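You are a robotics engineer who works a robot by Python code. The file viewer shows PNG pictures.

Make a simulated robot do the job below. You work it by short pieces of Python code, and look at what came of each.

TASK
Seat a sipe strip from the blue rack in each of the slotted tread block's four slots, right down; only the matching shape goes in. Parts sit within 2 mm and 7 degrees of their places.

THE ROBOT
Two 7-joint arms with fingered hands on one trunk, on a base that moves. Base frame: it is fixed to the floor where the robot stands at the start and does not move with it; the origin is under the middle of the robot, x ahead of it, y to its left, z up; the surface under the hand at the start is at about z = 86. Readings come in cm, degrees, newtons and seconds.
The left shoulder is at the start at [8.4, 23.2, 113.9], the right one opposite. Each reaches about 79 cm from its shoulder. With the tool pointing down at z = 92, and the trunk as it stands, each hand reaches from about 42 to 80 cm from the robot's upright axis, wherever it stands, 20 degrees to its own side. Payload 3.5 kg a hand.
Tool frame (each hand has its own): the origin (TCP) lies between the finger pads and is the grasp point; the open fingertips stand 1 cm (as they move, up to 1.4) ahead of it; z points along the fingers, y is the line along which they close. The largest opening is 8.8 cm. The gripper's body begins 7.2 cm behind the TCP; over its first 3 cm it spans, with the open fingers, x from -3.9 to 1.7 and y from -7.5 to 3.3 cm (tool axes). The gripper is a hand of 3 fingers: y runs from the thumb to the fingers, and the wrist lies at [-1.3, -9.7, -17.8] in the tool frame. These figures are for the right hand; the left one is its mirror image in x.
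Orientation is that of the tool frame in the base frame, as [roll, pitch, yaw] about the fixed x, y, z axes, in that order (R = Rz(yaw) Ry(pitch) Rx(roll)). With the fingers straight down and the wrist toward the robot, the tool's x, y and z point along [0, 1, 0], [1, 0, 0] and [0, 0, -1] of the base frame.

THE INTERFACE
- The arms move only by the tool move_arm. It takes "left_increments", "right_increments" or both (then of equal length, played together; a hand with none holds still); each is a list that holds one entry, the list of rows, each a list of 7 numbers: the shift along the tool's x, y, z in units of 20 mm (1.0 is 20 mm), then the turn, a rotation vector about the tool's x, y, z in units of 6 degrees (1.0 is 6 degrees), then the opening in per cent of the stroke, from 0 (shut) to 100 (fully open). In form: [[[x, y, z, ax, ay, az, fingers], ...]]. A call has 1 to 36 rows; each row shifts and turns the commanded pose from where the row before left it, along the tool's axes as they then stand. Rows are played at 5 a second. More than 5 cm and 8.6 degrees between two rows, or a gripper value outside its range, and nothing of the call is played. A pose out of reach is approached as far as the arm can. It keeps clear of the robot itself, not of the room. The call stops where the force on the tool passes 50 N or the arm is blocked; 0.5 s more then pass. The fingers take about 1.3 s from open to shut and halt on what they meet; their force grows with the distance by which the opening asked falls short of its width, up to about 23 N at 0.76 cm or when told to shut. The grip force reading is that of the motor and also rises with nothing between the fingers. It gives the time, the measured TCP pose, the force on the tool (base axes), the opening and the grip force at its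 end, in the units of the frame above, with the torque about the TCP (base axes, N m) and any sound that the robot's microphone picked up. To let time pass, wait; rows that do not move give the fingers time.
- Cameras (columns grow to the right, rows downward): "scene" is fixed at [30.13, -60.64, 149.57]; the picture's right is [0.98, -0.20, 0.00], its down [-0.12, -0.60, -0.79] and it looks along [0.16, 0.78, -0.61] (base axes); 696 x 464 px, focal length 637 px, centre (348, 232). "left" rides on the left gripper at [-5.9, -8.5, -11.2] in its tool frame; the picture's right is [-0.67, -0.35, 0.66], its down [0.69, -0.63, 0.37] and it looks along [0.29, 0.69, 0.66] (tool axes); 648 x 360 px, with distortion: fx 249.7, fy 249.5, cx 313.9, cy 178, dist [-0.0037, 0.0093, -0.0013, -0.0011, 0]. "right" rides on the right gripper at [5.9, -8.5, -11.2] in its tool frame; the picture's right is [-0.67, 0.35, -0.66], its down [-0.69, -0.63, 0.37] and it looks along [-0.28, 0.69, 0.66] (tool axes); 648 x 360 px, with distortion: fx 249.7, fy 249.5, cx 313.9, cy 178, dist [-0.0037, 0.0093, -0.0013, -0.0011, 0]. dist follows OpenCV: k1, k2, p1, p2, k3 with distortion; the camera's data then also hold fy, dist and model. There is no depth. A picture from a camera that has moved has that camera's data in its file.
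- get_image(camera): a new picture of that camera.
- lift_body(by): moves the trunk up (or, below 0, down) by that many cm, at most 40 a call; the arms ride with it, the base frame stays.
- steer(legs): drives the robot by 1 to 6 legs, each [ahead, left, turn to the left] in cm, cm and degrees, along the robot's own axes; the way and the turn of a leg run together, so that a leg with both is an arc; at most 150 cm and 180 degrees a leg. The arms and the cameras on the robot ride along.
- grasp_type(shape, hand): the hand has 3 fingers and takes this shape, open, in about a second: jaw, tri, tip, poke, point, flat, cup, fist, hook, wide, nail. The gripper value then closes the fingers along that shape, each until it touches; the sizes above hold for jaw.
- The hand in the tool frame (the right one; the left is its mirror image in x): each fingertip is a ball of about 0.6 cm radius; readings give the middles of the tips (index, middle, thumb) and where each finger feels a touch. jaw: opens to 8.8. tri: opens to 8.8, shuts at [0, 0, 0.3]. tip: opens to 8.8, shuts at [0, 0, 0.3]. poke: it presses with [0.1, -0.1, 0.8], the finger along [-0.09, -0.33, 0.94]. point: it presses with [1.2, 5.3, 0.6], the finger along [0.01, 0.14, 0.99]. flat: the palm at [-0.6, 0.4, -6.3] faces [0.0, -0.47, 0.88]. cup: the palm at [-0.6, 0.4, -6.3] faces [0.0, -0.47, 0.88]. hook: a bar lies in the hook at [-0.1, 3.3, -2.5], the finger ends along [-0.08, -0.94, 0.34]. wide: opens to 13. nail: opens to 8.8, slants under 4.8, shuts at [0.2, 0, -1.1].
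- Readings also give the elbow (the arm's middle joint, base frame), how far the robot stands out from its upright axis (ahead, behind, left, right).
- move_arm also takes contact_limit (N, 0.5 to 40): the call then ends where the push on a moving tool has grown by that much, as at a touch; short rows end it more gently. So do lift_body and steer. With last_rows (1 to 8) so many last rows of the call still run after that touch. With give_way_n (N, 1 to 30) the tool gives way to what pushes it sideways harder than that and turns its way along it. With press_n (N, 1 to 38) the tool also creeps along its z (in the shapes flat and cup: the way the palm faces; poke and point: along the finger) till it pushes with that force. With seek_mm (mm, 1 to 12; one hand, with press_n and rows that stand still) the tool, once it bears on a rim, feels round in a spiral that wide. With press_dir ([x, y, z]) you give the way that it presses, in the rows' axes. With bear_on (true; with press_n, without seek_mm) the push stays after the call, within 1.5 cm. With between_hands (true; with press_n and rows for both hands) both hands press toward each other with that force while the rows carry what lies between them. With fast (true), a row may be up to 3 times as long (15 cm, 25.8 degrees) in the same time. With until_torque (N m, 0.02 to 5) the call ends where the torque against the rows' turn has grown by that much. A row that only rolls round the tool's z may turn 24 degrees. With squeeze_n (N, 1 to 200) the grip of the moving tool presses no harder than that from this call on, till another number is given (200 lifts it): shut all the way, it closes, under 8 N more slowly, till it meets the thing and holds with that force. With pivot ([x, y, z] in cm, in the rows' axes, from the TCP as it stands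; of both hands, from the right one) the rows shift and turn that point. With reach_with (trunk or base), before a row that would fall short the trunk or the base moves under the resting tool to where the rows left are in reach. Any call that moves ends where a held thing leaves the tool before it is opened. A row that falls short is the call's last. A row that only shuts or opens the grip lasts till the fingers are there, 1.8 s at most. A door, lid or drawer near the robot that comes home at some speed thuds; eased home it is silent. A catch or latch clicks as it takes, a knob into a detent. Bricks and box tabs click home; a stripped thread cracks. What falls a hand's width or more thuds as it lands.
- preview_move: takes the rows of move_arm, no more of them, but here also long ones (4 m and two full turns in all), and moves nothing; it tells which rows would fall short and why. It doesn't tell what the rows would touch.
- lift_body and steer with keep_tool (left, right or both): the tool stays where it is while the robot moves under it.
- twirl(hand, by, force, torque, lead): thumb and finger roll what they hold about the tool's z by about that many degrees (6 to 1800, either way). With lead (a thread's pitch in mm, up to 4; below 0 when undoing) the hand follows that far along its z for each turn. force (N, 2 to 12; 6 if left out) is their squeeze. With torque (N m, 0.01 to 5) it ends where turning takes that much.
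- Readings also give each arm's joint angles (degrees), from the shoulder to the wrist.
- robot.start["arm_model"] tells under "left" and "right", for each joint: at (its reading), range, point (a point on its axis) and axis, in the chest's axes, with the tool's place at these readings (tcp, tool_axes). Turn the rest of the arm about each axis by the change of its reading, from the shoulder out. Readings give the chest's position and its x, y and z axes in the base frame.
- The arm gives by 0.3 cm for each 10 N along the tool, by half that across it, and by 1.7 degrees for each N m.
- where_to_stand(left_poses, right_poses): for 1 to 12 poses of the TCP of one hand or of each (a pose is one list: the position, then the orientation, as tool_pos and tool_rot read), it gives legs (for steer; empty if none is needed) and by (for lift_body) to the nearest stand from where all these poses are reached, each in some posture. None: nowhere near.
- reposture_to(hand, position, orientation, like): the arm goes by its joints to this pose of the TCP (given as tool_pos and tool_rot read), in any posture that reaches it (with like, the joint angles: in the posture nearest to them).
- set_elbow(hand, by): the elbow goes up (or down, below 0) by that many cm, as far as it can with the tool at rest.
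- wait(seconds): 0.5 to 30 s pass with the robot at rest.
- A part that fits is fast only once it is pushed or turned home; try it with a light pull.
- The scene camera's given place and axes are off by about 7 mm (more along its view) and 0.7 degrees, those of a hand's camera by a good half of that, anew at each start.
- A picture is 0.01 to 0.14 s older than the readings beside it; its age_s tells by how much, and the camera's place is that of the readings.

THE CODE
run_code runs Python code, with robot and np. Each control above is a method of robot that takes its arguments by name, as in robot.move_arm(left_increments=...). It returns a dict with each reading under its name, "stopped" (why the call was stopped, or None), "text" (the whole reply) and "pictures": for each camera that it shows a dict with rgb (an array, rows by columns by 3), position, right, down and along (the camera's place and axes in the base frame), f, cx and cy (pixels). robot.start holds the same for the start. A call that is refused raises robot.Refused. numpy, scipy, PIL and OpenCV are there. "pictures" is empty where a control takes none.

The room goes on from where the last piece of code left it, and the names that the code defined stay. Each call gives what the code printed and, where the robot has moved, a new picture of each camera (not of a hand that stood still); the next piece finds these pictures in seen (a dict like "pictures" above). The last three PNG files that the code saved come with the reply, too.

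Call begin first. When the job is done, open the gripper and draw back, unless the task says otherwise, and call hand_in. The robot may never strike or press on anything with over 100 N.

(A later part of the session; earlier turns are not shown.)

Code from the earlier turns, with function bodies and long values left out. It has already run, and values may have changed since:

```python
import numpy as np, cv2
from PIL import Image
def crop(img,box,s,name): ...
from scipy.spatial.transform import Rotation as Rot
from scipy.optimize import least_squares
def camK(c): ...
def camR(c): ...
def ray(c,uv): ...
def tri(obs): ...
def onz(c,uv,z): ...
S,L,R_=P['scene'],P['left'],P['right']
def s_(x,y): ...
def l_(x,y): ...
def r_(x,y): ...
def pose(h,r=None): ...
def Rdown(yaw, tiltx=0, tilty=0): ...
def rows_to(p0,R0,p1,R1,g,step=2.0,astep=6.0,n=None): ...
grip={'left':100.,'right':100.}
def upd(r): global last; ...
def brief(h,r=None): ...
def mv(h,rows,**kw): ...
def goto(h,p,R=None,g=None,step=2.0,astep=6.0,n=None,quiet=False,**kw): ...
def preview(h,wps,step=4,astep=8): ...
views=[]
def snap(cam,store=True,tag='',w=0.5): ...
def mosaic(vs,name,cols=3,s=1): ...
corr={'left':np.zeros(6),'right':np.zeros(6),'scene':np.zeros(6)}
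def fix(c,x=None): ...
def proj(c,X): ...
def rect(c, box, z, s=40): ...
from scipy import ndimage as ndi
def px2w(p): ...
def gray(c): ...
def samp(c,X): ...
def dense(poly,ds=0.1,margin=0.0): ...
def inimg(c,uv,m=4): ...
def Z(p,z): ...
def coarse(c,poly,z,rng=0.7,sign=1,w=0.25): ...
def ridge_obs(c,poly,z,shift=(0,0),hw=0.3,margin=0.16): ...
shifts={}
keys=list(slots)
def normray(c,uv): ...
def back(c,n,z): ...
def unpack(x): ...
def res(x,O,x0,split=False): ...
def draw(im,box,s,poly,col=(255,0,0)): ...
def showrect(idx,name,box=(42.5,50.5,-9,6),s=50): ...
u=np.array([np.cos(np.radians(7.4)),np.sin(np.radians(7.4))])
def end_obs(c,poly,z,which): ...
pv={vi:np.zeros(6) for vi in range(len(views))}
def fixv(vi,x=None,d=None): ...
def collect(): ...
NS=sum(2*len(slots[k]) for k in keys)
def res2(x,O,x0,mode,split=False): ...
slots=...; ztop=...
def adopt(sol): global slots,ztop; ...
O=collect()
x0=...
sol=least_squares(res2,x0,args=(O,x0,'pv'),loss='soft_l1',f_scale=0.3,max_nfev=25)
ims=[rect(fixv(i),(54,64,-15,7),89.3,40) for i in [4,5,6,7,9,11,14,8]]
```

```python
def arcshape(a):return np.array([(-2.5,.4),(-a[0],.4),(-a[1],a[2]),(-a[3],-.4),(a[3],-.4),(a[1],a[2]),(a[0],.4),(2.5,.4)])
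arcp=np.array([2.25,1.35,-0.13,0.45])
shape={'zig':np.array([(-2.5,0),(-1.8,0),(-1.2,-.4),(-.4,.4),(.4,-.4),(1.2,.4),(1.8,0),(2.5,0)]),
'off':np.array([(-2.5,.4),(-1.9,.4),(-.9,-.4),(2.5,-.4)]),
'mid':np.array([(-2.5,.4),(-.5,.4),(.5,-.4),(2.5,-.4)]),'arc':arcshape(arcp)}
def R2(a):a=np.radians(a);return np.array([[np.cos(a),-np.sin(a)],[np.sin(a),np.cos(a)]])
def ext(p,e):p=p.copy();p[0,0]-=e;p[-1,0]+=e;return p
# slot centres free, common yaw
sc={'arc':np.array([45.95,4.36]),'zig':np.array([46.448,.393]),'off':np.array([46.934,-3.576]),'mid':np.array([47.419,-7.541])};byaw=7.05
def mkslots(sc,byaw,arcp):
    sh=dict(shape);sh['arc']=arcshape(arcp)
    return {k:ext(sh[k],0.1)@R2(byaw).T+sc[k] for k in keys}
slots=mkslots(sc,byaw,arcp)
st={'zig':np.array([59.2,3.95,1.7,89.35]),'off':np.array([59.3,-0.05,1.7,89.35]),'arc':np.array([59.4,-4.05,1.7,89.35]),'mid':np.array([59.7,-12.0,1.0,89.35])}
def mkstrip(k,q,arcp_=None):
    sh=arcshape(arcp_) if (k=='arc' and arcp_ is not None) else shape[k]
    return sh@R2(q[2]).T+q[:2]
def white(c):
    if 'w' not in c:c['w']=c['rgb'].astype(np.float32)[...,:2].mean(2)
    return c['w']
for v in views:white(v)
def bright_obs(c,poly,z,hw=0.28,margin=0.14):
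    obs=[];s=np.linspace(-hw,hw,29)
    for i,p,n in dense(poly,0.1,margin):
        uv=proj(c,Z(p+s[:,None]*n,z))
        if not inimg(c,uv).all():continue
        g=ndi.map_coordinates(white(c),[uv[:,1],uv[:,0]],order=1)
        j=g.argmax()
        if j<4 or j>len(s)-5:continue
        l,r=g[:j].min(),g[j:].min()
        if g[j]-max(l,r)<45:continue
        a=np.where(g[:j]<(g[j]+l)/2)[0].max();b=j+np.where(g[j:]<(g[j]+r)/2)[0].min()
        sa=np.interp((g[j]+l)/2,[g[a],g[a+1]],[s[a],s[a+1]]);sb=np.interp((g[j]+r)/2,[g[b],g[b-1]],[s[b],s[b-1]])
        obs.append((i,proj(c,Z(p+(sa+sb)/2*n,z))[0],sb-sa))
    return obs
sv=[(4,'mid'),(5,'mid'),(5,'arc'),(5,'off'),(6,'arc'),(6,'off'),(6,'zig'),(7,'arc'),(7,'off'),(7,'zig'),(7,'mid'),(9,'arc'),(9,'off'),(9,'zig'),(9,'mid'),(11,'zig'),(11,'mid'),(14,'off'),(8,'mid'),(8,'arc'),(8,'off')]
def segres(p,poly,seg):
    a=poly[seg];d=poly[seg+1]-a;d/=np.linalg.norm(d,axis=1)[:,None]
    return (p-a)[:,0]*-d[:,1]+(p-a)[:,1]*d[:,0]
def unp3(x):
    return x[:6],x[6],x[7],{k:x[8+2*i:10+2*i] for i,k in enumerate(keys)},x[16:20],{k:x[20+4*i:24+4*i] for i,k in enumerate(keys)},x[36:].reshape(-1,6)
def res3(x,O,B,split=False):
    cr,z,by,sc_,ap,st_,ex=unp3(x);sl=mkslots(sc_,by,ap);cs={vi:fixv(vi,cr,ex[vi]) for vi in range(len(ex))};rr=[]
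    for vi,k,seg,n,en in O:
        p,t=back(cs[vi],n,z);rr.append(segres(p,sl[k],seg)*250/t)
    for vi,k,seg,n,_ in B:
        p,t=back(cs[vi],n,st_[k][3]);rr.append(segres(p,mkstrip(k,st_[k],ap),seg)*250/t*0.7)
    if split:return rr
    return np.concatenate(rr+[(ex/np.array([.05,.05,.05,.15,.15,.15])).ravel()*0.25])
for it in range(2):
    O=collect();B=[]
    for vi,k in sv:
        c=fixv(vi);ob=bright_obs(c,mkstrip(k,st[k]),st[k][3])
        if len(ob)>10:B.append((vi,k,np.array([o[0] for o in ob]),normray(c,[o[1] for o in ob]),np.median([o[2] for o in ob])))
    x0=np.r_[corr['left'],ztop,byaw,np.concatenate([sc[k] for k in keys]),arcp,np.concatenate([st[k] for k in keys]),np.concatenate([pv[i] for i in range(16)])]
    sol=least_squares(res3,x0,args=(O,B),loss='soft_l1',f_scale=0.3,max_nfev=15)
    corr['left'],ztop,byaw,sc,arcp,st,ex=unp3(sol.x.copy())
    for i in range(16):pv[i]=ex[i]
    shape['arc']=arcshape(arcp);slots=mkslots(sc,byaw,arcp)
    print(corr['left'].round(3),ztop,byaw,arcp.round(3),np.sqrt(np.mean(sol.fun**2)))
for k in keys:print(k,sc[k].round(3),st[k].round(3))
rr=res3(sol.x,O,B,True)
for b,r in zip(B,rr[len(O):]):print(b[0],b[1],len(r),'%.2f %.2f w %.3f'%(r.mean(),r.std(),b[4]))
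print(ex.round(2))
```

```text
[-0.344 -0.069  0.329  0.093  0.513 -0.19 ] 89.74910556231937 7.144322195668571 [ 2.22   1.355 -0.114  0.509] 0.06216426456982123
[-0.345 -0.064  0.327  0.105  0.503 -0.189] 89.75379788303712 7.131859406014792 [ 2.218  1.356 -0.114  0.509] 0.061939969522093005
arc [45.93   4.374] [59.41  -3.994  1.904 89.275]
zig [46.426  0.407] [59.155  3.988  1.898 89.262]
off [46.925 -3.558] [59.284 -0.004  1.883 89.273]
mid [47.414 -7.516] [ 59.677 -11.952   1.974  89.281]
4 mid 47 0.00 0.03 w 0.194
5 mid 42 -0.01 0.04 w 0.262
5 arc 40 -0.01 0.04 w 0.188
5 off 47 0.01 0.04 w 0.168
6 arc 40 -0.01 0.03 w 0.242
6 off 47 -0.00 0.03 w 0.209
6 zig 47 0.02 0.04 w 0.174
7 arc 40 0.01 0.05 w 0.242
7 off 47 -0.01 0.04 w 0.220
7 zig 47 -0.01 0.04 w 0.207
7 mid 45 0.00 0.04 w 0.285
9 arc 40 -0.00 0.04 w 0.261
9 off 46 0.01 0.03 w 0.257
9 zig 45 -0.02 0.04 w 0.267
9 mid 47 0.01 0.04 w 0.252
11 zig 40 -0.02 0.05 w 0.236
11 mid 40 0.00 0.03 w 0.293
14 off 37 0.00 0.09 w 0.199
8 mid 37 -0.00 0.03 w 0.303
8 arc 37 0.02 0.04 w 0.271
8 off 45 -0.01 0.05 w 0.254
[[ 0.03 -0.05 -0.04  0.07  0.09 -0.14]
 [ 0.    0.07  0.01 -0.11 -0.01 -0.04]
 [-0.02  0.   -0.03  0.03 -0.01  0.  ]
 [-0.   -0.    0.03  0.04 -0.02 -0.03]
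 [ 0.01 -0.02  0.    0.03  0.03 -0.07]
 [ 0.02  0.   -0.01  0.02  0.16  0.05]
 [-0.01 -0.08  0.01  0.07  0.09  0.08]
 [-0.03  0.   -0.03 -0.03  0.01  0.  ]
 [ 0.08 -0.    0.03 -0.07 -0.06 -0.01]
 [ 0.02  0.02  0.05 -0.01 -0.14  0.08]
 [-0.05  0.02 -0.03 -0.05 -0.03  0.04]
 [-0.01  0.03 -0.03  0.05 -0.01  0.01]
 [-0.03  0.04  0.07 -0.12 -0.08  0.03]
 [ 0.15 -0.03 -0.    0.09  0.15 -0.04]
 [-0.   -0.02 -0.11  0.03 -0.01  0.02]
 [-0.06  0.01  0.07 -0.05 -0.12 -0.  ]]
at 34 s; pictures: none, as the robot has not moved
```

```python
for nm,ob in {'c1':[(fixv(6),(300+(1076+.5)/5-.5,120+(818+.5)/5-.5)),(fixv(7),(463,313))],'c2':[(fixv(4),(340+(468+.5)/6-.5,190+(63+.5)/6-.5)),(fixv(6),(300+(260+.5)/5-.5,120+(38+.5)/5-.5))],
 'c3':[(fixv(4),(340+(100+.5)/6-.5,190+(392+.5)/6-.5)),(fixv(9),(401,79))],'pocket':[(fixv(4),(340+(432+.5)/6-.5,190+(798+.5)/6-.5)),(fixv(6),(300+(199+.5)/5-.5,120+(410+.5)/5-.5))]}.items():
    print(nm,tri([(c,np.array(p)) for c,p in ob]))
goto('left',[59.7,-0.44,95],Rdown(-88.1),g=100)
for g in [50,30,20,10,0]:
    r=mv('left',[[0,0,0,0,0,0,g]]*4);print(g,r['left_grip_width'],r['left_grasp_force'],r['left_fingertips'])
grip['left']=0
c=snap('left',tag='shut_empty');cshut=c
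im=cv2.resize(c['rgb'][130:330,230:480],None,fx=5,fy=5,interpolation=cv2.INTER_CUBIC)
for t in c['tips']:
    X=c['tp']+c['tR']@t;uv=proj(fix(c),X)[0];d=np.linalg.norm(X-fix(c)['position'])
    cv2.circle(im,(int((uv[0]-230+.5)*5),int((uv[1]-130+.5)*5)),int(0.6/d*250*5),(255,0,0),1)
Image.fromarray(im).save('a.png')
```

```text
c1 (array([55.51734106,  5.77795689, 86.99912177]), [array([-0.8, -0.3]), array([0.4, 0.5])])
c2 (array([ 56.18487101, -14.10574197,  87.46669193]), [array([-0.2,  0.1]), array([ 0.1, -0.1])])
c3 (array([ 63.37783332, -13.69318285,  87.51435752]), [array([0.4, 1.1]), array([ 0.5, -0.8])])
pocket (array([62.11152271, -7.26227904, 87.71055947]), [array([-0.1,  0.1]), array([ 0.1, -0.1])])
left t 35.1 p [59.62, -0.47, 94.95] rot [180.0, 0.0, 1.7] F [-0.1, 0.0, 0.6] T [0.01, -0.01, -0.01] w 8.76 gf 0.1 stopped: None
50 4.29 0.0 [[-0.45, 2.79, 0.32], [0.87, 2.75, 0.17], [-0.04, -2.8, 0.29]]
30 2.55 0.2 [[-0.55, 1.92, 0.27], [0.96, 1.93, 0.35], [-0.01, -2.01, 0.22]]
20 1.61 0.0 [[-0.45, 1.37, 0.33], [0.95, 1.51, 0.27], [-0.01, -1.44, 0.33]]
10 0.72 0.0 [[-0.51, 1.08, 0.25], [0.86, 0.97, 0.41], [-0.03, -1.18, 0.31]]
0 0.0 23.1 [[-0.53, 0.02, 0.19], [0.68, 0.13, 0.19], [0.0, 0.54, -0.07]]
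at 43 s; pictures: scene, left, a.png
```

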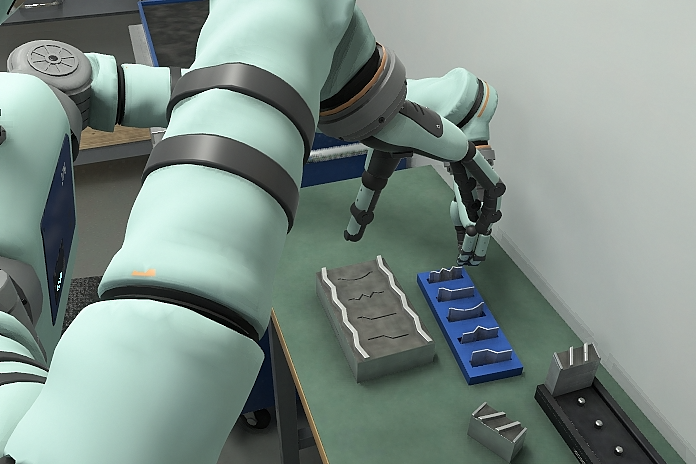

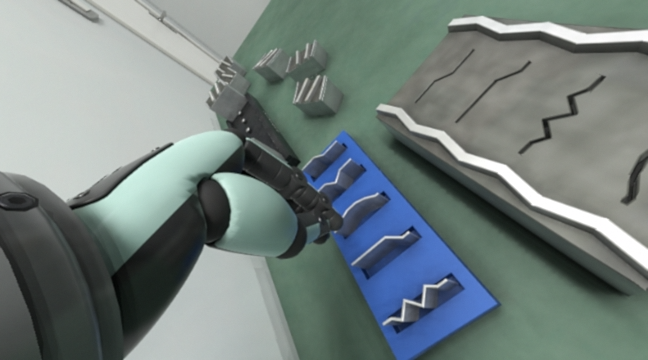

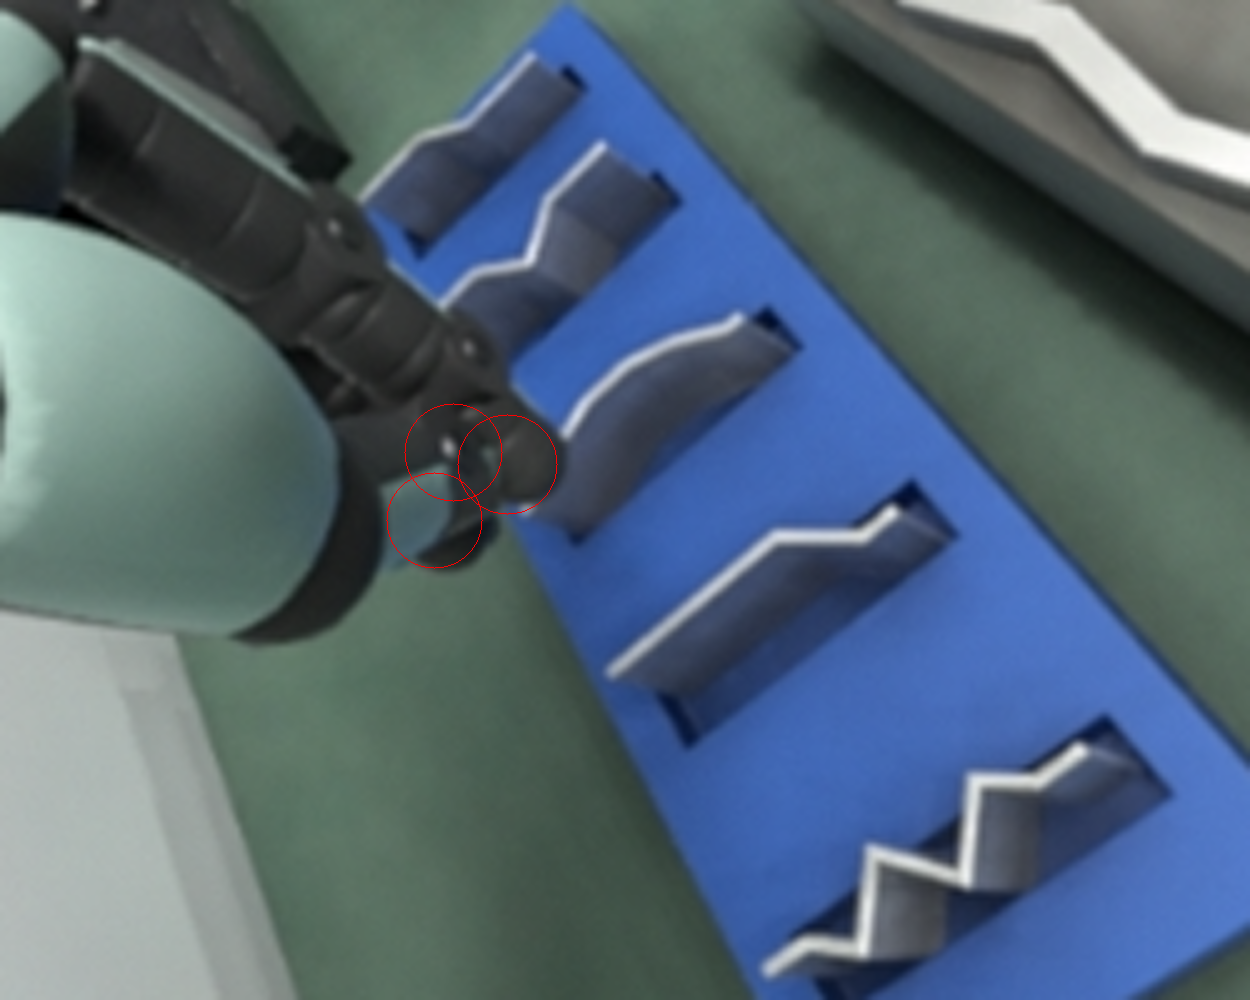

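```python
inrack={k:True for k in keys};empty={k:True for k in keys};seated={}
PRI=np.array([.06,.06,.06,.15,.15,.15])
def handmask_default(c):
    return None
def locate(c,verbose=True,skip=(),mask=None,iters=3,pri=PRI,d0=None):
    gray(c);white(c);d=np.zeros(6) if d0 is None else d0.copy()
    for it in range(iters):
        cc=fix(c,corr[c['cam']]+d);obs=[]
        for k in keys:
            L_=[]
            if empty[k] and ('slot',k) not in skip:L_.append((slots[k],ztop,ridge_obs(cc,slots[k],ztop,margin=.14),'slot '+k))
            if inrack[k] and ('rack',k) not in skip:
                p=mkstrip(k,st[k]);L_.append((p,st[k][3],bright_obs(cc,p,st[k][3]),'rack '+k))
            if k in seated and ('seat',k) not in skip:
                p=mkstrip(k,seated[k]);L_.append((p,seated[k][3],bright_obs(cc,p,seated[k][3]),'seat '+k))
            for p,z,ob,nm in L_:
                if mask is not None:ob=[o for o in ob if not mask[int(round(o[1][1])),int(round(o[1][0]))]]
                if len(ob)>=8:obs.append((p,z,np.array([o[0] for o in ob]),normray(cc,[o[1] for o in ob]),nm))
        def f(x,split=False):
            cc=fix(c,corr[c['cam']]+x);rr=[]
            for p,z,seg,n,nm in obs:
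                q,t=back(cc,n,z);rr.append(segres(q,p,seg)*c['f']/t)
            return rr if split else np.concatenate(rr+[x/pri*0.2])
        d=least_squares(f,d,loss='cauchy',f_scale=0.5 if it==0 else 0.15).x
    if verbose:print('locate',d.round(3),[(o[4],len(r),round(float(np.median(np.abs(r))),2)) for o,r in zip(obs,f(d,True))])
    cc=fix(c,corr[c['cam']]+d);cc['d']=d
    return cc
# mean nominal mount of the left camera
Rm=Rot.from_matrix([v['tR'].T@camR(v) for v in views if v['cam']=='left']).mean().as_matrix()
tm=np.mean([(v['position']-v['tp'])@v['tR'] for v in views if v['cam']=='left'],0)
print(tm,np.std([(v['position']-v['tp'])@v['tR'] for v in views if v['cam']=='left'],0))
RmT=Rm@Rot.from_rotvec(np.radians(corr['left'][3:])).as_matrix();tmT=tm+Rm@corr['left'][:3]
def toolof(cc):
    R=camR(cc)@RmT.T;return cc['position']-R@tmT,R
def eul(R):return Rot.from_matrix(R).as_euler('xyz',degrees=True).round(2)
def stripw(k,q,xy):return R2(q[2])@np.array(xy)+q[:2]
tgt=np.r_[stripw('off',st['off'],(0.4,-0.45)),89.07];print(tgt)
grip['left']=24
mv('left',[[0,0,0,0,0,0,24]]*4)
goto('left',[*tgt[:2],91.0],Rdown(-88.1),step=1)
c=snap('left');cc=locate(c);p,R=toolof(cc);print(p.round(3),eul(R),c['tp'],c['tips'])
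```

```text
[ -6.04522319  -8.43536038 -11.24628869] [0.08544221 0.09604841 0.06404293]
[59.69852399 -0.44074453 89.07      ]
left t 46.4 p [59.68, -0.4, 90.99] rot [-179.5, -0.1, 1.9] F [-0.8, 0.1, 0.3] T [0.02, -0.01, -0.01] w 2.18 gf 0.0 stopped: None
locate [-0.042 -0.148 -0.092  0.086 -0.064 -0.003] [('rack arc', 20, 0.03), ('slot zig', 47, 0.07), ('rack zig', 47, 0.04), ('slot off', 49, 0.09), ('rack off', 34, 0.03), ('slot mid', 48, 0.15), ('rack mid', 21, 0.05)]
[59.752 -0.365 90.933] [-179.58   -0.08    1.72] [59.68 -0.4  90.99] [[-0.48  1.77  0.3 ]
 [ 0.84  1.72  0.3 ]
 [-0.02 -1.8   0.19]]
at 47 s; pictures: scene, left
```

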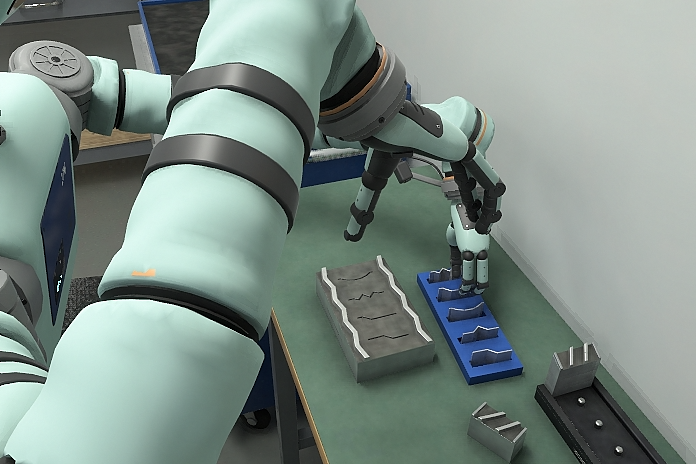

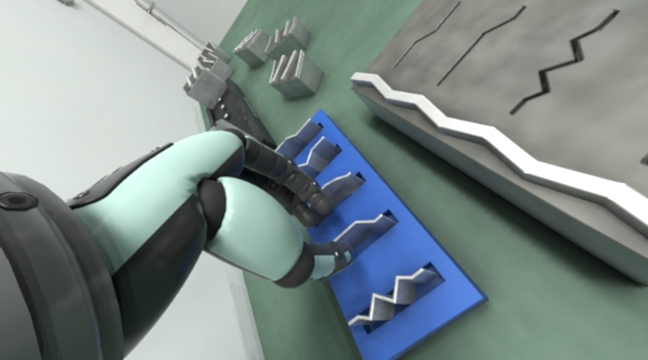

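```python
E=[]
for i in range(16):
    p,R=toolof(fixv(i));v=views[i]
    p2,R2_=toolof(fix(v))
    e=np.r_[p-v['tp'],np.degrees(Rot.from_matrix(R@v['tR'].T).as_rotvec()),p-p2,np.degrees(Rot.from_matrix(R@R2_.T).as_rotvec())];E.append(e)
E=np.array(E);print(E.round(2));print(E.std(0).round(3))
print(np.array([(v['position']-v['tp'])@v['tR'] for v in views]).round(2))
```

```text
[[ 0.01 -0.01  0.01  0.    0.13 -0.03 -0.1   0.    0.01 -0.02  0.18  0.01]
 [-0.06 -0.1  -0.02  0.11 -0.05  0.05  0.07  0.06 -0.04  0.05 -0.02  0.1 ]
 [ 0.03  0.01 -0.01 -0.08  0.03  0.14  0.    0.01  0.03 -0.02 -0.   -0.01]
 [-0.02 -0.03 -0.07 -0.04 -0.07 -0.02  0.   -0.03 -0.01 -0.05  0.02  0.01]
 [-0.1   0.12 -0.   -0.11  0.06  0.08 -0.03 -0.01 -0.01 -0.02  0.07  0.02]
 [-0.03 -0.11 -0.06  0.06  0.11 -0.02 -0.04  0.03 -0.03  0.11  0.07 -0.1 ]
 [-0.03  0.02 -0.02 -0.02  0.04 -0.   -0.07 -0.06  0.02  0.04  0.02 -0.13]
 [ 0.03 -0.01  0.01  0.05 -0.04 -0.01 -0.    0.03  0.04  0.03  0.01  0.02]
 [ 0.01  0.06 -0.    0.17 -0.01 -0.01 -0.02 -0.01 -0.06  0.04 -0.05  0.08]
 [-0.11  0.04 -0.04  0.15 -0.19  0.07  0.04  0.03 -0.02  0.11 -0.11  0.  ]
 [ 0.   -0.03  0.08  0.05 -0.08 -0.03  0.04  0.01  0.06  0.04 -0.05 -0.  ]
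 [-0.04  0.06  0.06  0.04  0.05 -0.07  0.01  0.01  0.03 -0.04  0.01 -0.03]
 [-0.02 -0.14 -0.01 -0.08  0.02  0.07  0.08  0.   -0.07  0.08 -0.1   0.06]
 [ 0.    0.05  0.12  0.11  0.09 -0.13 -0.12  0.01 -0.15  0.03  0.16 -0.08]
 [-0.01 -0.15  0.07 -0.06  0.19  0.02 -0.02  0.07  0.09 -0.02  0.   -0.03]
 [-0.01  0.   -0.06  0.04 -0.07 -0.02  0.1  -0.06  0.03 -0.05 -0.06  0.1 ]]
[0.039 0.076 0.052 0.081 0.092 0.064 0.058 0.036 0.056 0.052 0.08  0.065]
[[ -5.95  -8.42 -11.25]
 [ -6.17  -8.27 -11.28]
 [ -6.03  -8.44 -11.2 ]
 [ -6.08  -8.44 -11.17]
 [ -6.13  -8.58 -11.24]
 [ -6.04  -8.3  -11.21]
 [ -6.03  -8.52 -11.19]
 [ -6.05  -8.39 -11.21]
 [ -5.98  -8.46 -11.32]
 [ -6.11  -8.58 -11.22]
 [ -6.1   -8.43 -11.27]
 [ -6.08  -8.49 -11.27]
 [ -6.14  -8.34 -11.26]
 [ -5.84  -8.44 -11.46]
 [ -5.92  -8.26 -11.23]
 [ -6.13  -8.52 -11.2 ]
 [ -6.    -8.52 -11.22]
 [ -5.86  -8.54 -11.04]]
at 47 s; pictures: none, as the robot has not moved
```

```python
def avgpose(c):
    if c.get('avg') or c['cam']!='left':return c
    R1=camR(c)@Rm.T;p1=c['position']-R1@tm
    R=Rot.from_matrix([R1,c['tR']]).mean().as_matrix();p=(p1+c['tp'])/2
    c['position']=p+R@tm;c['right'],c['down'],c['along']=(R@Rm).T;c['avg']=True
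    return c
for v in views:avgpose(v)
x0=np.r_[corr['left'],ztop,byaw,np.concatenate([sc[k] for k in keys]),arcp,np.concatenate([st[k] for k in keys]),np.zeros(96)]
sol=least_squares(res3,x0,args=(O,B),loss='soft_l1',f_scale=0.3,max_nfev=20)
corr['left'],ztop,byaw,sc,arcp,st,ex=unp3(sol.x.copy())
for i in range(16):pv[i]=ex[i]
shape['arc']=arcshape(arcp);slots=mkslots(sc,byaw,arcp)
print(corr['left'].round(3),ztop,byaw,arcp.round(3),np.sqrt(np.mean(sol.fun**2)),ex.std(0).round(3))
for k in keys:print(k,sc[k].round(3),st[k].round(3))
RmT=Rm@Rot.from_rotvec(np.radians(corr['left'][3:])).as_matrix();tmT=tm+Rm@corr['left'][:3]
_snap=snap
def snap(cam,store=True,tag='',w=0.5):
    return avgpose(_snap(cam,store,tag,w))
cc=locate(views[-1]);p,R=toolof(cc);print(p.round(3),eul(R))
tgt=np.r_[stripw('off',st['off'],(0.4,-0.42)),st['off'][3]-0.25];print(tgt)
def rel(h,dp,dR=None,n=None,g=None,step=0.5,hold=0,**kw):
    # shift dp (base axes) and turn dR (rotvec deg, base axes) from the present pose
    p0,R0=pose(h);R1=R0 if dR is None else Rot.from_rotvec(np.radians(dR)).as_matrix()@R0
    if g is not None:grip[h]=g
    rows=rows_to(p0,R0,p0+np.array(dp,float),R1,grip[h],step,4,n)+[[0,0,0,0,0,0,grip[h]]]*hold
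    r=mv(h,rows,**kw);brief(h);return r
def rotto(R,Rt):return np.degrees(Rot.from_matrix(Rt@R.T).as_rotvec())
r=rel('left',tgt-p,rotto(R,Rdown(-88.1)),contact_limit=4)
c=snap('left');cc=locate(c);p,R=toolof(cc);print(p.round(3),eul(R),c['tp'],c['tips'])
crop(c['rgb'],(250,150,450,330),6,'a.png')
```

```text
[-0.347  0.001  0.356  0.136  0.485 -0.198] 89.72302754385503 7.1193838136087555 [ 2.217  1.355 -0.114  0.508] 0.05805949991322952 [0.027 0.018 0.035 0.04  0.07  0.036]
arc [45.989  4.397] [59.471 -3.974  1.895 89.245]
zig [46.484  0.431] [59.218  4.01   1.894 89.222]
off [46.984 -3.534] [59.344  0.017  1.873 89.24 ]
mid [47.472 -7.495] [ 59.74  -11.937   1.949  89.254]
locate [-0.017 -0.013 -0.044  0.075 -0.072  0.02 ] [('rack arc', 20, 0.03), ('slot zig', 47, 0.06), ('rack zig', 47, 0.04), ('slot off', 49, 0.1), ('rack off', 34, 0.03), ('slot mid', 48, 0.14), ('rack mid', 21, 0.04)]
[59.758 -0.353 90.944] [-179.59   -0.12    1.74]
[59.75746034 -0.38948411 88.99032682]
left t 48.1 p [59.83, -0.34, 89.05] rot [-179.9, 0.0, 2.3] F [-0.4, 0.6, 0.0] T [0.0, -0.03, 0.0] w 2.18 gf 0.0 stopped: None
locate [ 0.046  0.024  0.015  0.185  0.014 -0.068] [('rack arc', 16, 0.15), ('slot zig', 33, 0.09), ('rack zig', 47, 0.04), ('slot off', 33, 0.09), ('rack off', 41, 0.08), ('slot mid', 31, 0.3), ('rack mid', 29, 0.04)]
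[59.757 -0.344 88.997] [179.9    0.17   2.19] [59.83 -0.33 89.07] [[-0.48  1.77  0.3 ]
 [ 0.84  1.72  0.3 ]
 [-0.02 -1.8   0.19]]
at 49 s; pictures: scene, left, a.png
```

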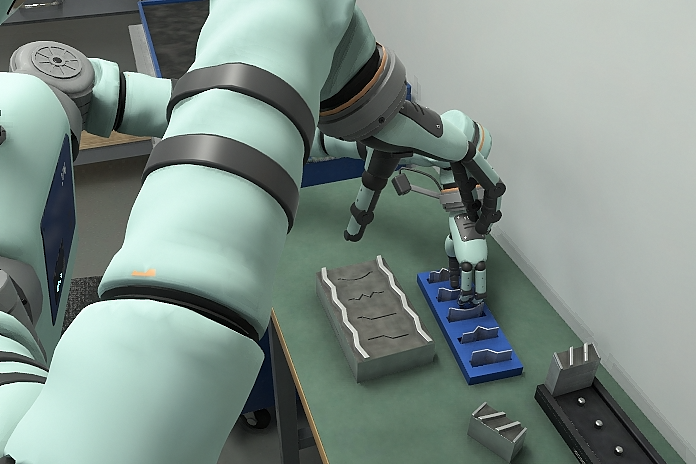

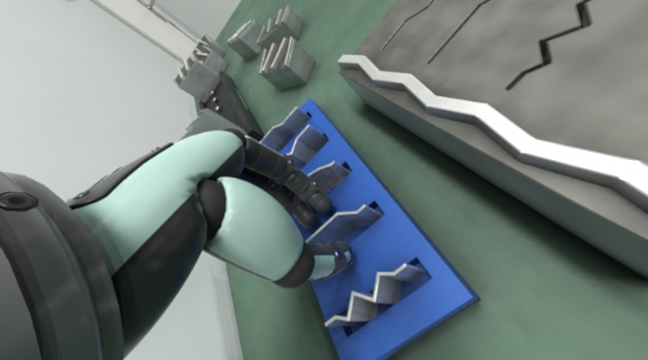

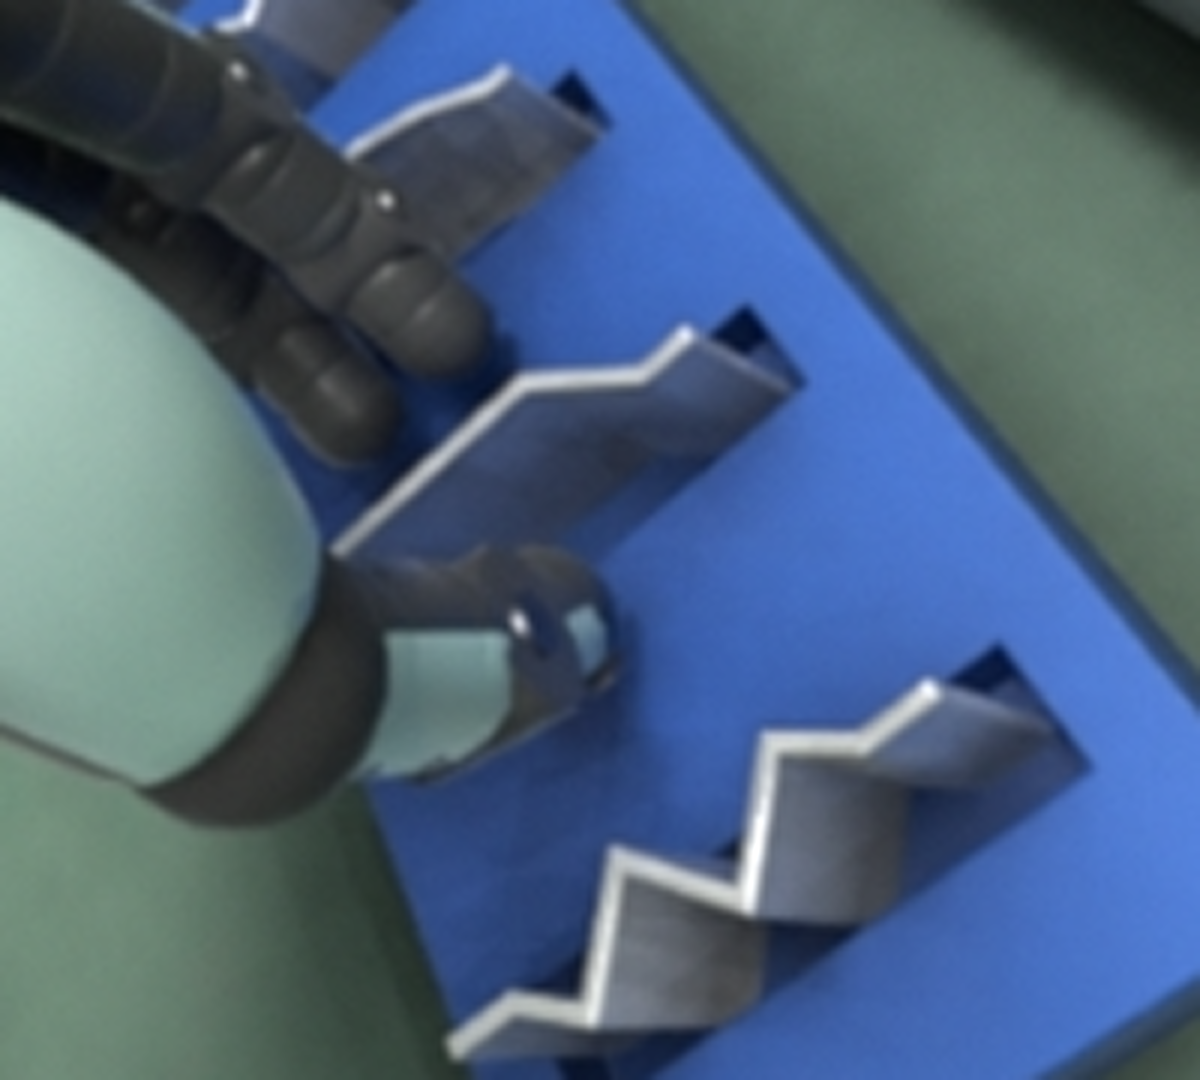

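```python
r=mv('left',[[0,0,0,0,0,0,10]]*2,squeeze_n=7);print(r['left_fingertips'])
r=mv('left',[[0,0,0,0,0,0,0]]*5,squeeze_n=7);grip['left']=0
print(r['text'])
c=snap('left');cc=locate(c);p,R=toolof(cc);print(p.round(3),eul(R),c['tp'],c['tips'])
crop(c['rgb'],(250,150,450,330),6,'a.png')
```

```text
[[-0.5, 1.12, 0.22], [0.91, 1.03, 0.29], [0.09, -1.05, 0.29]]
clock: 51.3
left_tool_pos: [59.83, -0.31, 89.09]
left_tool_rot: [-179.9, 0.0, 2.3]
left_wrist_force: [0.4, -0.7, 1.7]
left_mean force: [-0.22, 0.05, 0.28]
left_ft_torque: [0.01, -0.01, 0.03]
left_grip_width: 0.0
left_grasp_force: 6.4
left_shape: jaw
left_fingertips: [[-0.63, 0.57, 0.27], [0.89, 0.5, 0.4], [0.04, -0.34, 0.16]]
left_touch: [[-0.58, 0.21, 0.37], [0.95, 0.11, 0.28], [0.02, 0.04, 0.32]]
left_joint angles: [77.0, 22.8, -42.4, 57.8, 111.6, -89.3, -22.5]
left_elbow: [36.9, 25.61, 103.46]
right_tool_pos: [43.88, -23.75, 120.13]
right_tool_rot: [-179.9, 0.0, 90.0]
right_wrist_force: [-0.2, 0.5, 0.7]
right_mean force: [-0.08, 0.03, -0.12]
right_ft_torque: [-0.01, -0.01, -0.01]
right_grip_width: 8.75
right_grasp_force: 0.1
right_shape: jaw
right_fingertips: [[0.45, 4.87, 0.19], [-0.9, 4.97, 0.34], [0.04, -5.01, 0.12]]
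right_joint angles: [109.2, 86.8, -51.7, 117.9, -125.1, 117.9, -161.0]
right_elbow: [21.71, -48.14, 125.59]
left joints allow a turn about the tool's z of: [20.0, -160.0]
trunk travel left (down, up): [-20.0, 25.5]
robot x, y, heading: [0.31, 0.29, -0.1]
stands out: [66.2, 23.0, 33.6, 54.4]
chest position: [2.64, 0.0, 112.2]
chest axes: [[0.9847, 0.0002, -0.174], [0.0, 1.0, 0.0008], [0.174, -0.0008, 0.9847]]
locate [ 0.054  0.012  0.01   0.143 -0.02  -0.035] [('rack arc', 19, 0.13), ('slot zig', 33, 0.11), ('rack zig', 47, 0.05), ('slot off', 33, 0.06), ('slot mid', 31, 0.28), ('rack mid', 20, 0.08)]
[59.759 -0.331 89.025] [179.92   0.09   2.21] [59.83 -0.32 89.09] [[-0.47  0.62  0.38]
 [ 0.89  0.5   0.4 ]
 [ 0.04 -0.34  0.16]]
at 52 s; pictures: scene, left, a.png
```

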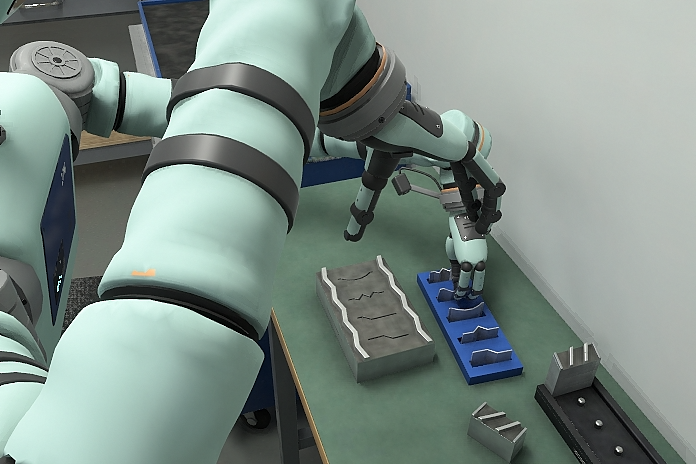

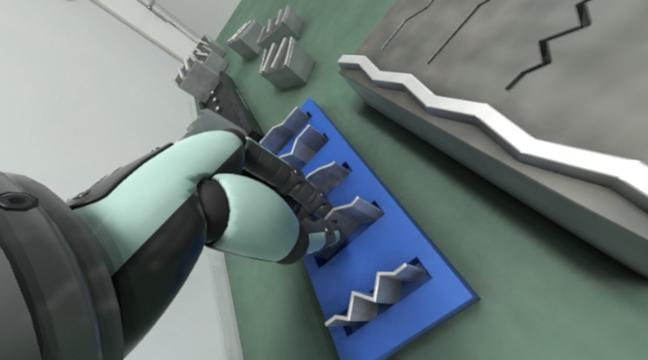

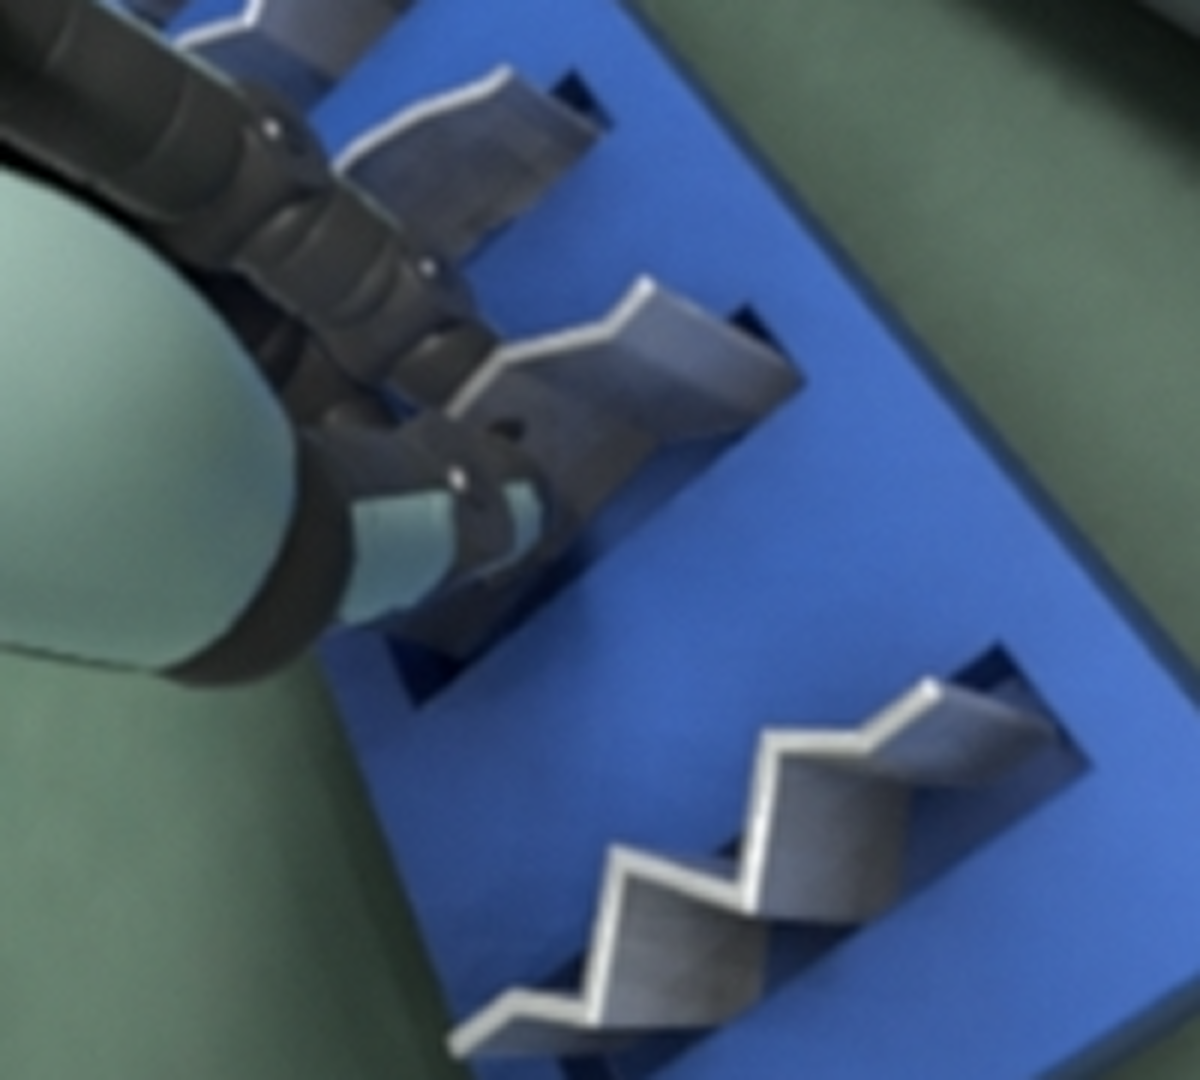

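```python
inrack['off']=False
r=rel('left',[0,0,0.6],step=0.15,contact_limit=4);print(r['left_fingertips'],r.get('left_touch'))
c=snap('left');crop(c['rgb'],(250,150,450,330),5,'a.png')
if not r['stopped']:
    r=rel('left',[0,0,2.5],step=0.3,contact_limit=4);print(r['left_fingertips'],r.get('left_touch'))
    c=snap('left');crop(c['rgb'],(250,150,450,330),6,'b.png')
    s=snap('scene');crop(s['rgb'],(410,230,530,340),8,'c.png')
```

```text
left t 52.9 p [59.68, -0.41, 89.6] rot [-179.9, -0.1, 2.2] F [0.1, -0.4, -0.2] T [-0.01, -0.01, 0.0] w 0.0 gf 6.9 stopped: None
[[-0.47, 0.62, 0.38], [0.9, 0.39, 0.32], [-0.12, -0.51, 0.32]] [[-0.61, 0.17, 0.22], [0.81, -0.01, 0.29], [-0.1, -0.02, 0.23]]
left t 55.6 p [59.81, -0.35, 92.15] rot [-179.9, 0.0, 2.3] F [-1.3, -0.9, -0.6] T [0.02, 0.0, 0.03] w 0.0 gf 6.5 stopped: None
[[-0.47, 0.62, 0.38], [0.9, 0.39, 0.32], [-0.12, -0.51, 0.32]] [[-0.58, 0.19, 0.31], [0.78, -0.04, 0.3], [-0.07, -0.08, 0.25]]
at 57 s; pictures: scene, left, a.png, b.png, c.png
```

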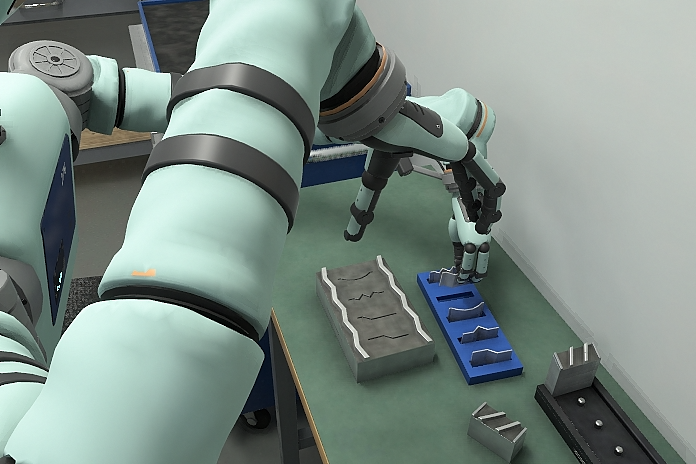

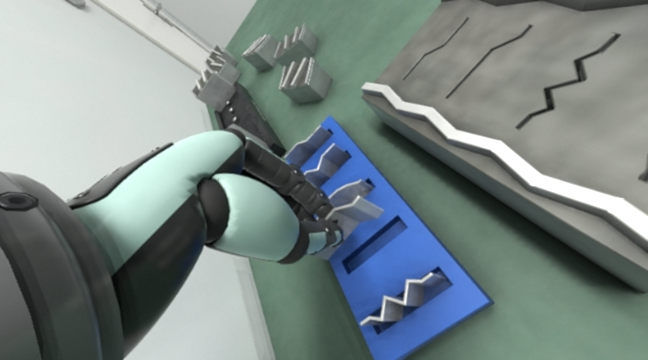

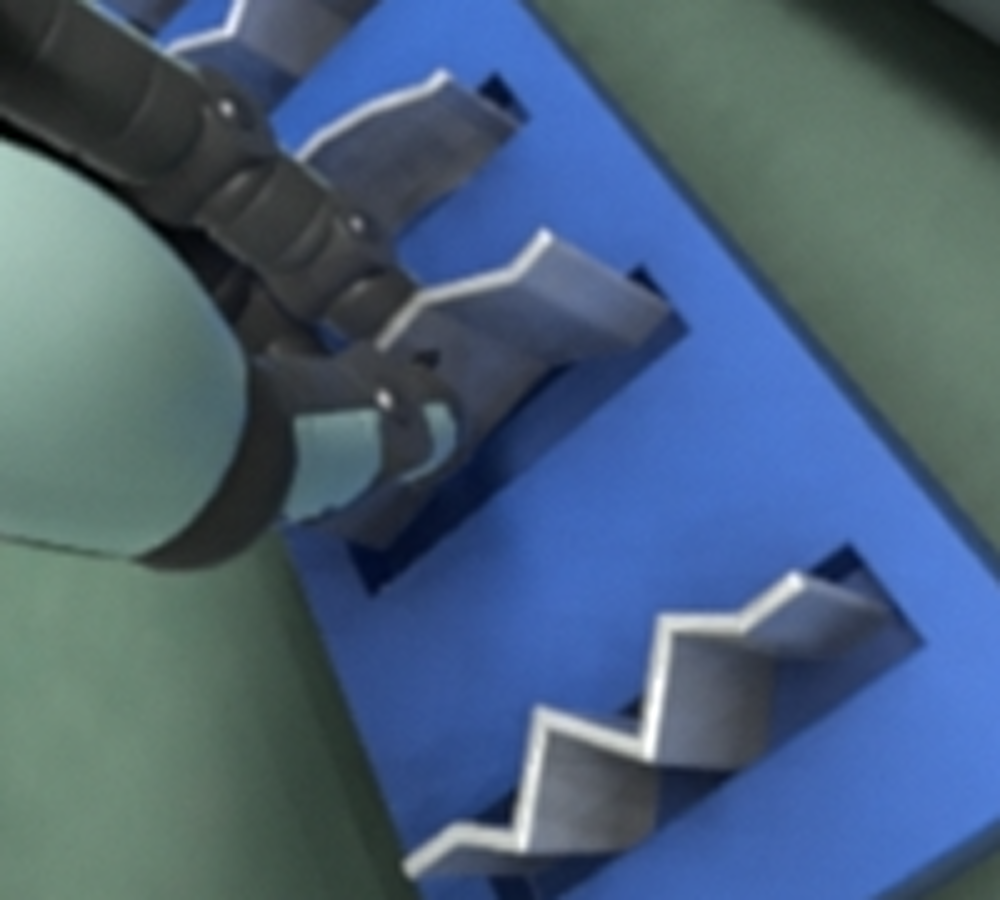

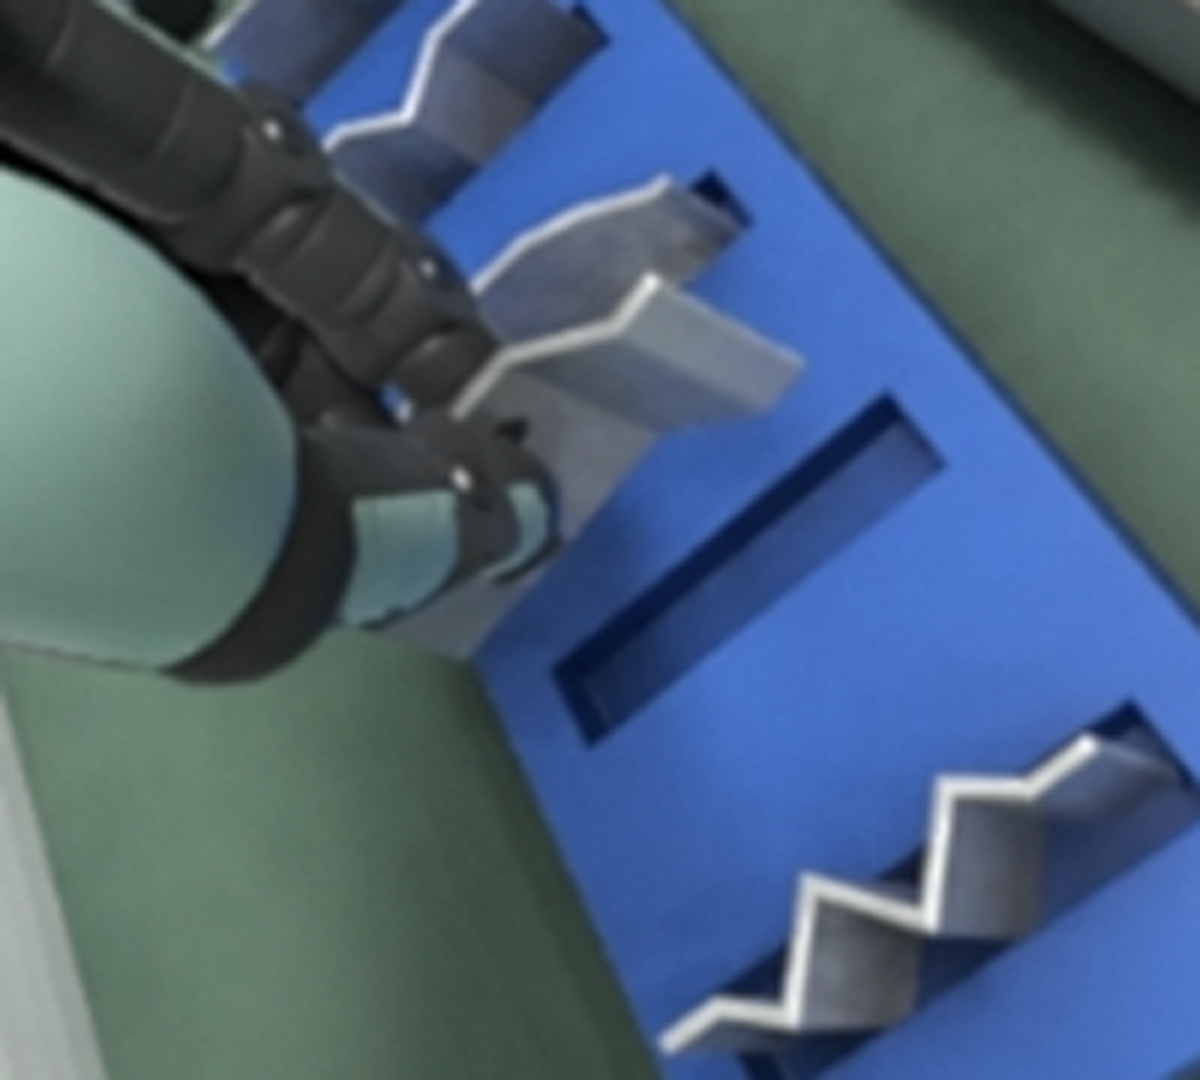

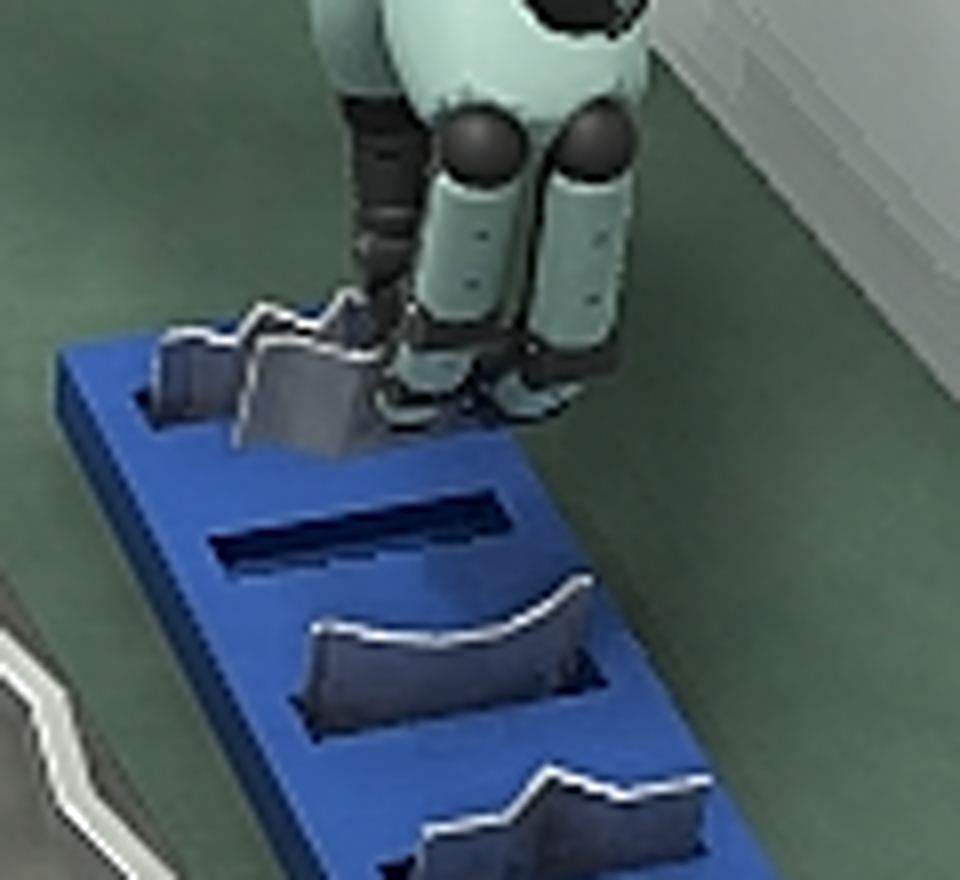

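```python
TH=0.12
def offs(p,d):
    # polyline offset by d along its left normal (mitred)
    t=np.diff(p,axis=0);t/=np.linalg.norm(t,axis=1)[:,None];n=np.c_[-t[:,1],t[:,0]]
    m=np.vstack([n[:1],(n[:-1]+n[1:])/(1+(n[:-1]*n[1:]).sum(1))[:,None],n[-1:]]);return p+d*m
def T_(q):return q[:3],Rot.from_rotvec(np.radians(q[3:6])).as_matrix()
F0=np.diag([1.,-1,-1])  # strip axes in tool axes when held straight
def inhand2world(q,p,R):
    t,Q=T_(q);return p+R@F0@t,R@F0@Q
def cp(x,y,box=(250,150),s=6):return np.array([box[0]+(x+.5)/s-.5,box[1]+(y+.5)/s-.5])
c=[v for v in views if v['cam']=='left'][-1];cc=locate(c);p,R=toolof(cc)
sh=shape['off'];f_=offs(sh,TH/2)
def fm(x):
    H=x[6];t,Q=inhand2world(x,p,R)
    X=np.array([[*sh[0],0],[*sh[1],0],[*sh[2],0],[*f_[0],-H],[*f_[1],-H],[*f_[2],-H],[*f_[3],-H]])
    uv=np.array([cp(655,280),cp(618,323),cp(503,358),cp(802,362),cp(762,412),cp(655,433),cp(470,660)])
    return (proj(cc,X@Q.T+t)-uv).ravel()
so=least_squares(fm,[-.4,.4,.25,0,0,0,2.2]);print(so.x.round(2),so.fun.round(1))
qh=so.x[:6].copy();H=so.x[6]
s=views[-1];ss=locate(s,pri=np.array([.7,.7,1,.7,.7,.7]),d0=np.zeros(6),iters=1)
print([ (k,proj(S,Z(slots[k][[0,-1]],ztop)).round(1).tolist()) for k in keys])
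```

```text
locate [-0.036 -0.038 -0.042  0.081 -0.026 -0.01 ] [('rack arc', 25, 0.12), ('slot zig', 47, 0.05), ('rack zig', 47, 0.03), ('slot off', 49, 0.08), ('slot mid', 49, 0.11), ('rack mid', 19, 0.05)]
[-0.37  0.08  0.12 -1.07 -0.1  10.34  2.84] [ 0.3 -0.6 -0.3  0.6  0.1  0.  -0.3  0.4  0.1 -0.4  0.3  0.1 -0.1 -0. ]
locate [0. 0. 0. 0. 0. 0.] []
[('arc', [[349.0, 282.1], [383.7, 274.3]]), ('zig', [[359.4, 302.9], [395.3, 294.5]]), ('off', [[368.5, 321.1], [407.8, 316.3]]), ('mid', [[379.3, 342.8], [419.9, 337.6]])]
at 57 s; pictures: none, as the robot has not moved
```

```python
r=preview('right',[([48,-20,105],Rdown(30)),([47,-19,95],Rdown(35))])
r=preview('left',[([59.8,-0.4,96],Rdown(-88)),([47.4,-3.9,95],Rdown(-92))])
```

```text
8 every row is in reach
right fingertips at the last pose, as now bent (base frame): [[50.7, -15.7, 95.1], [51.6, -16.8, 95.0], [42.9, -21.8, 95.1]]
5 every row is in reach
left fingertips at the last pose, as now bent (base frame): [[46.8, -4.5, 94.7], [48.2, -4.3, 94.7], [47.2, -3.4, 94.7]]
at 57 s; pictures: scene
```

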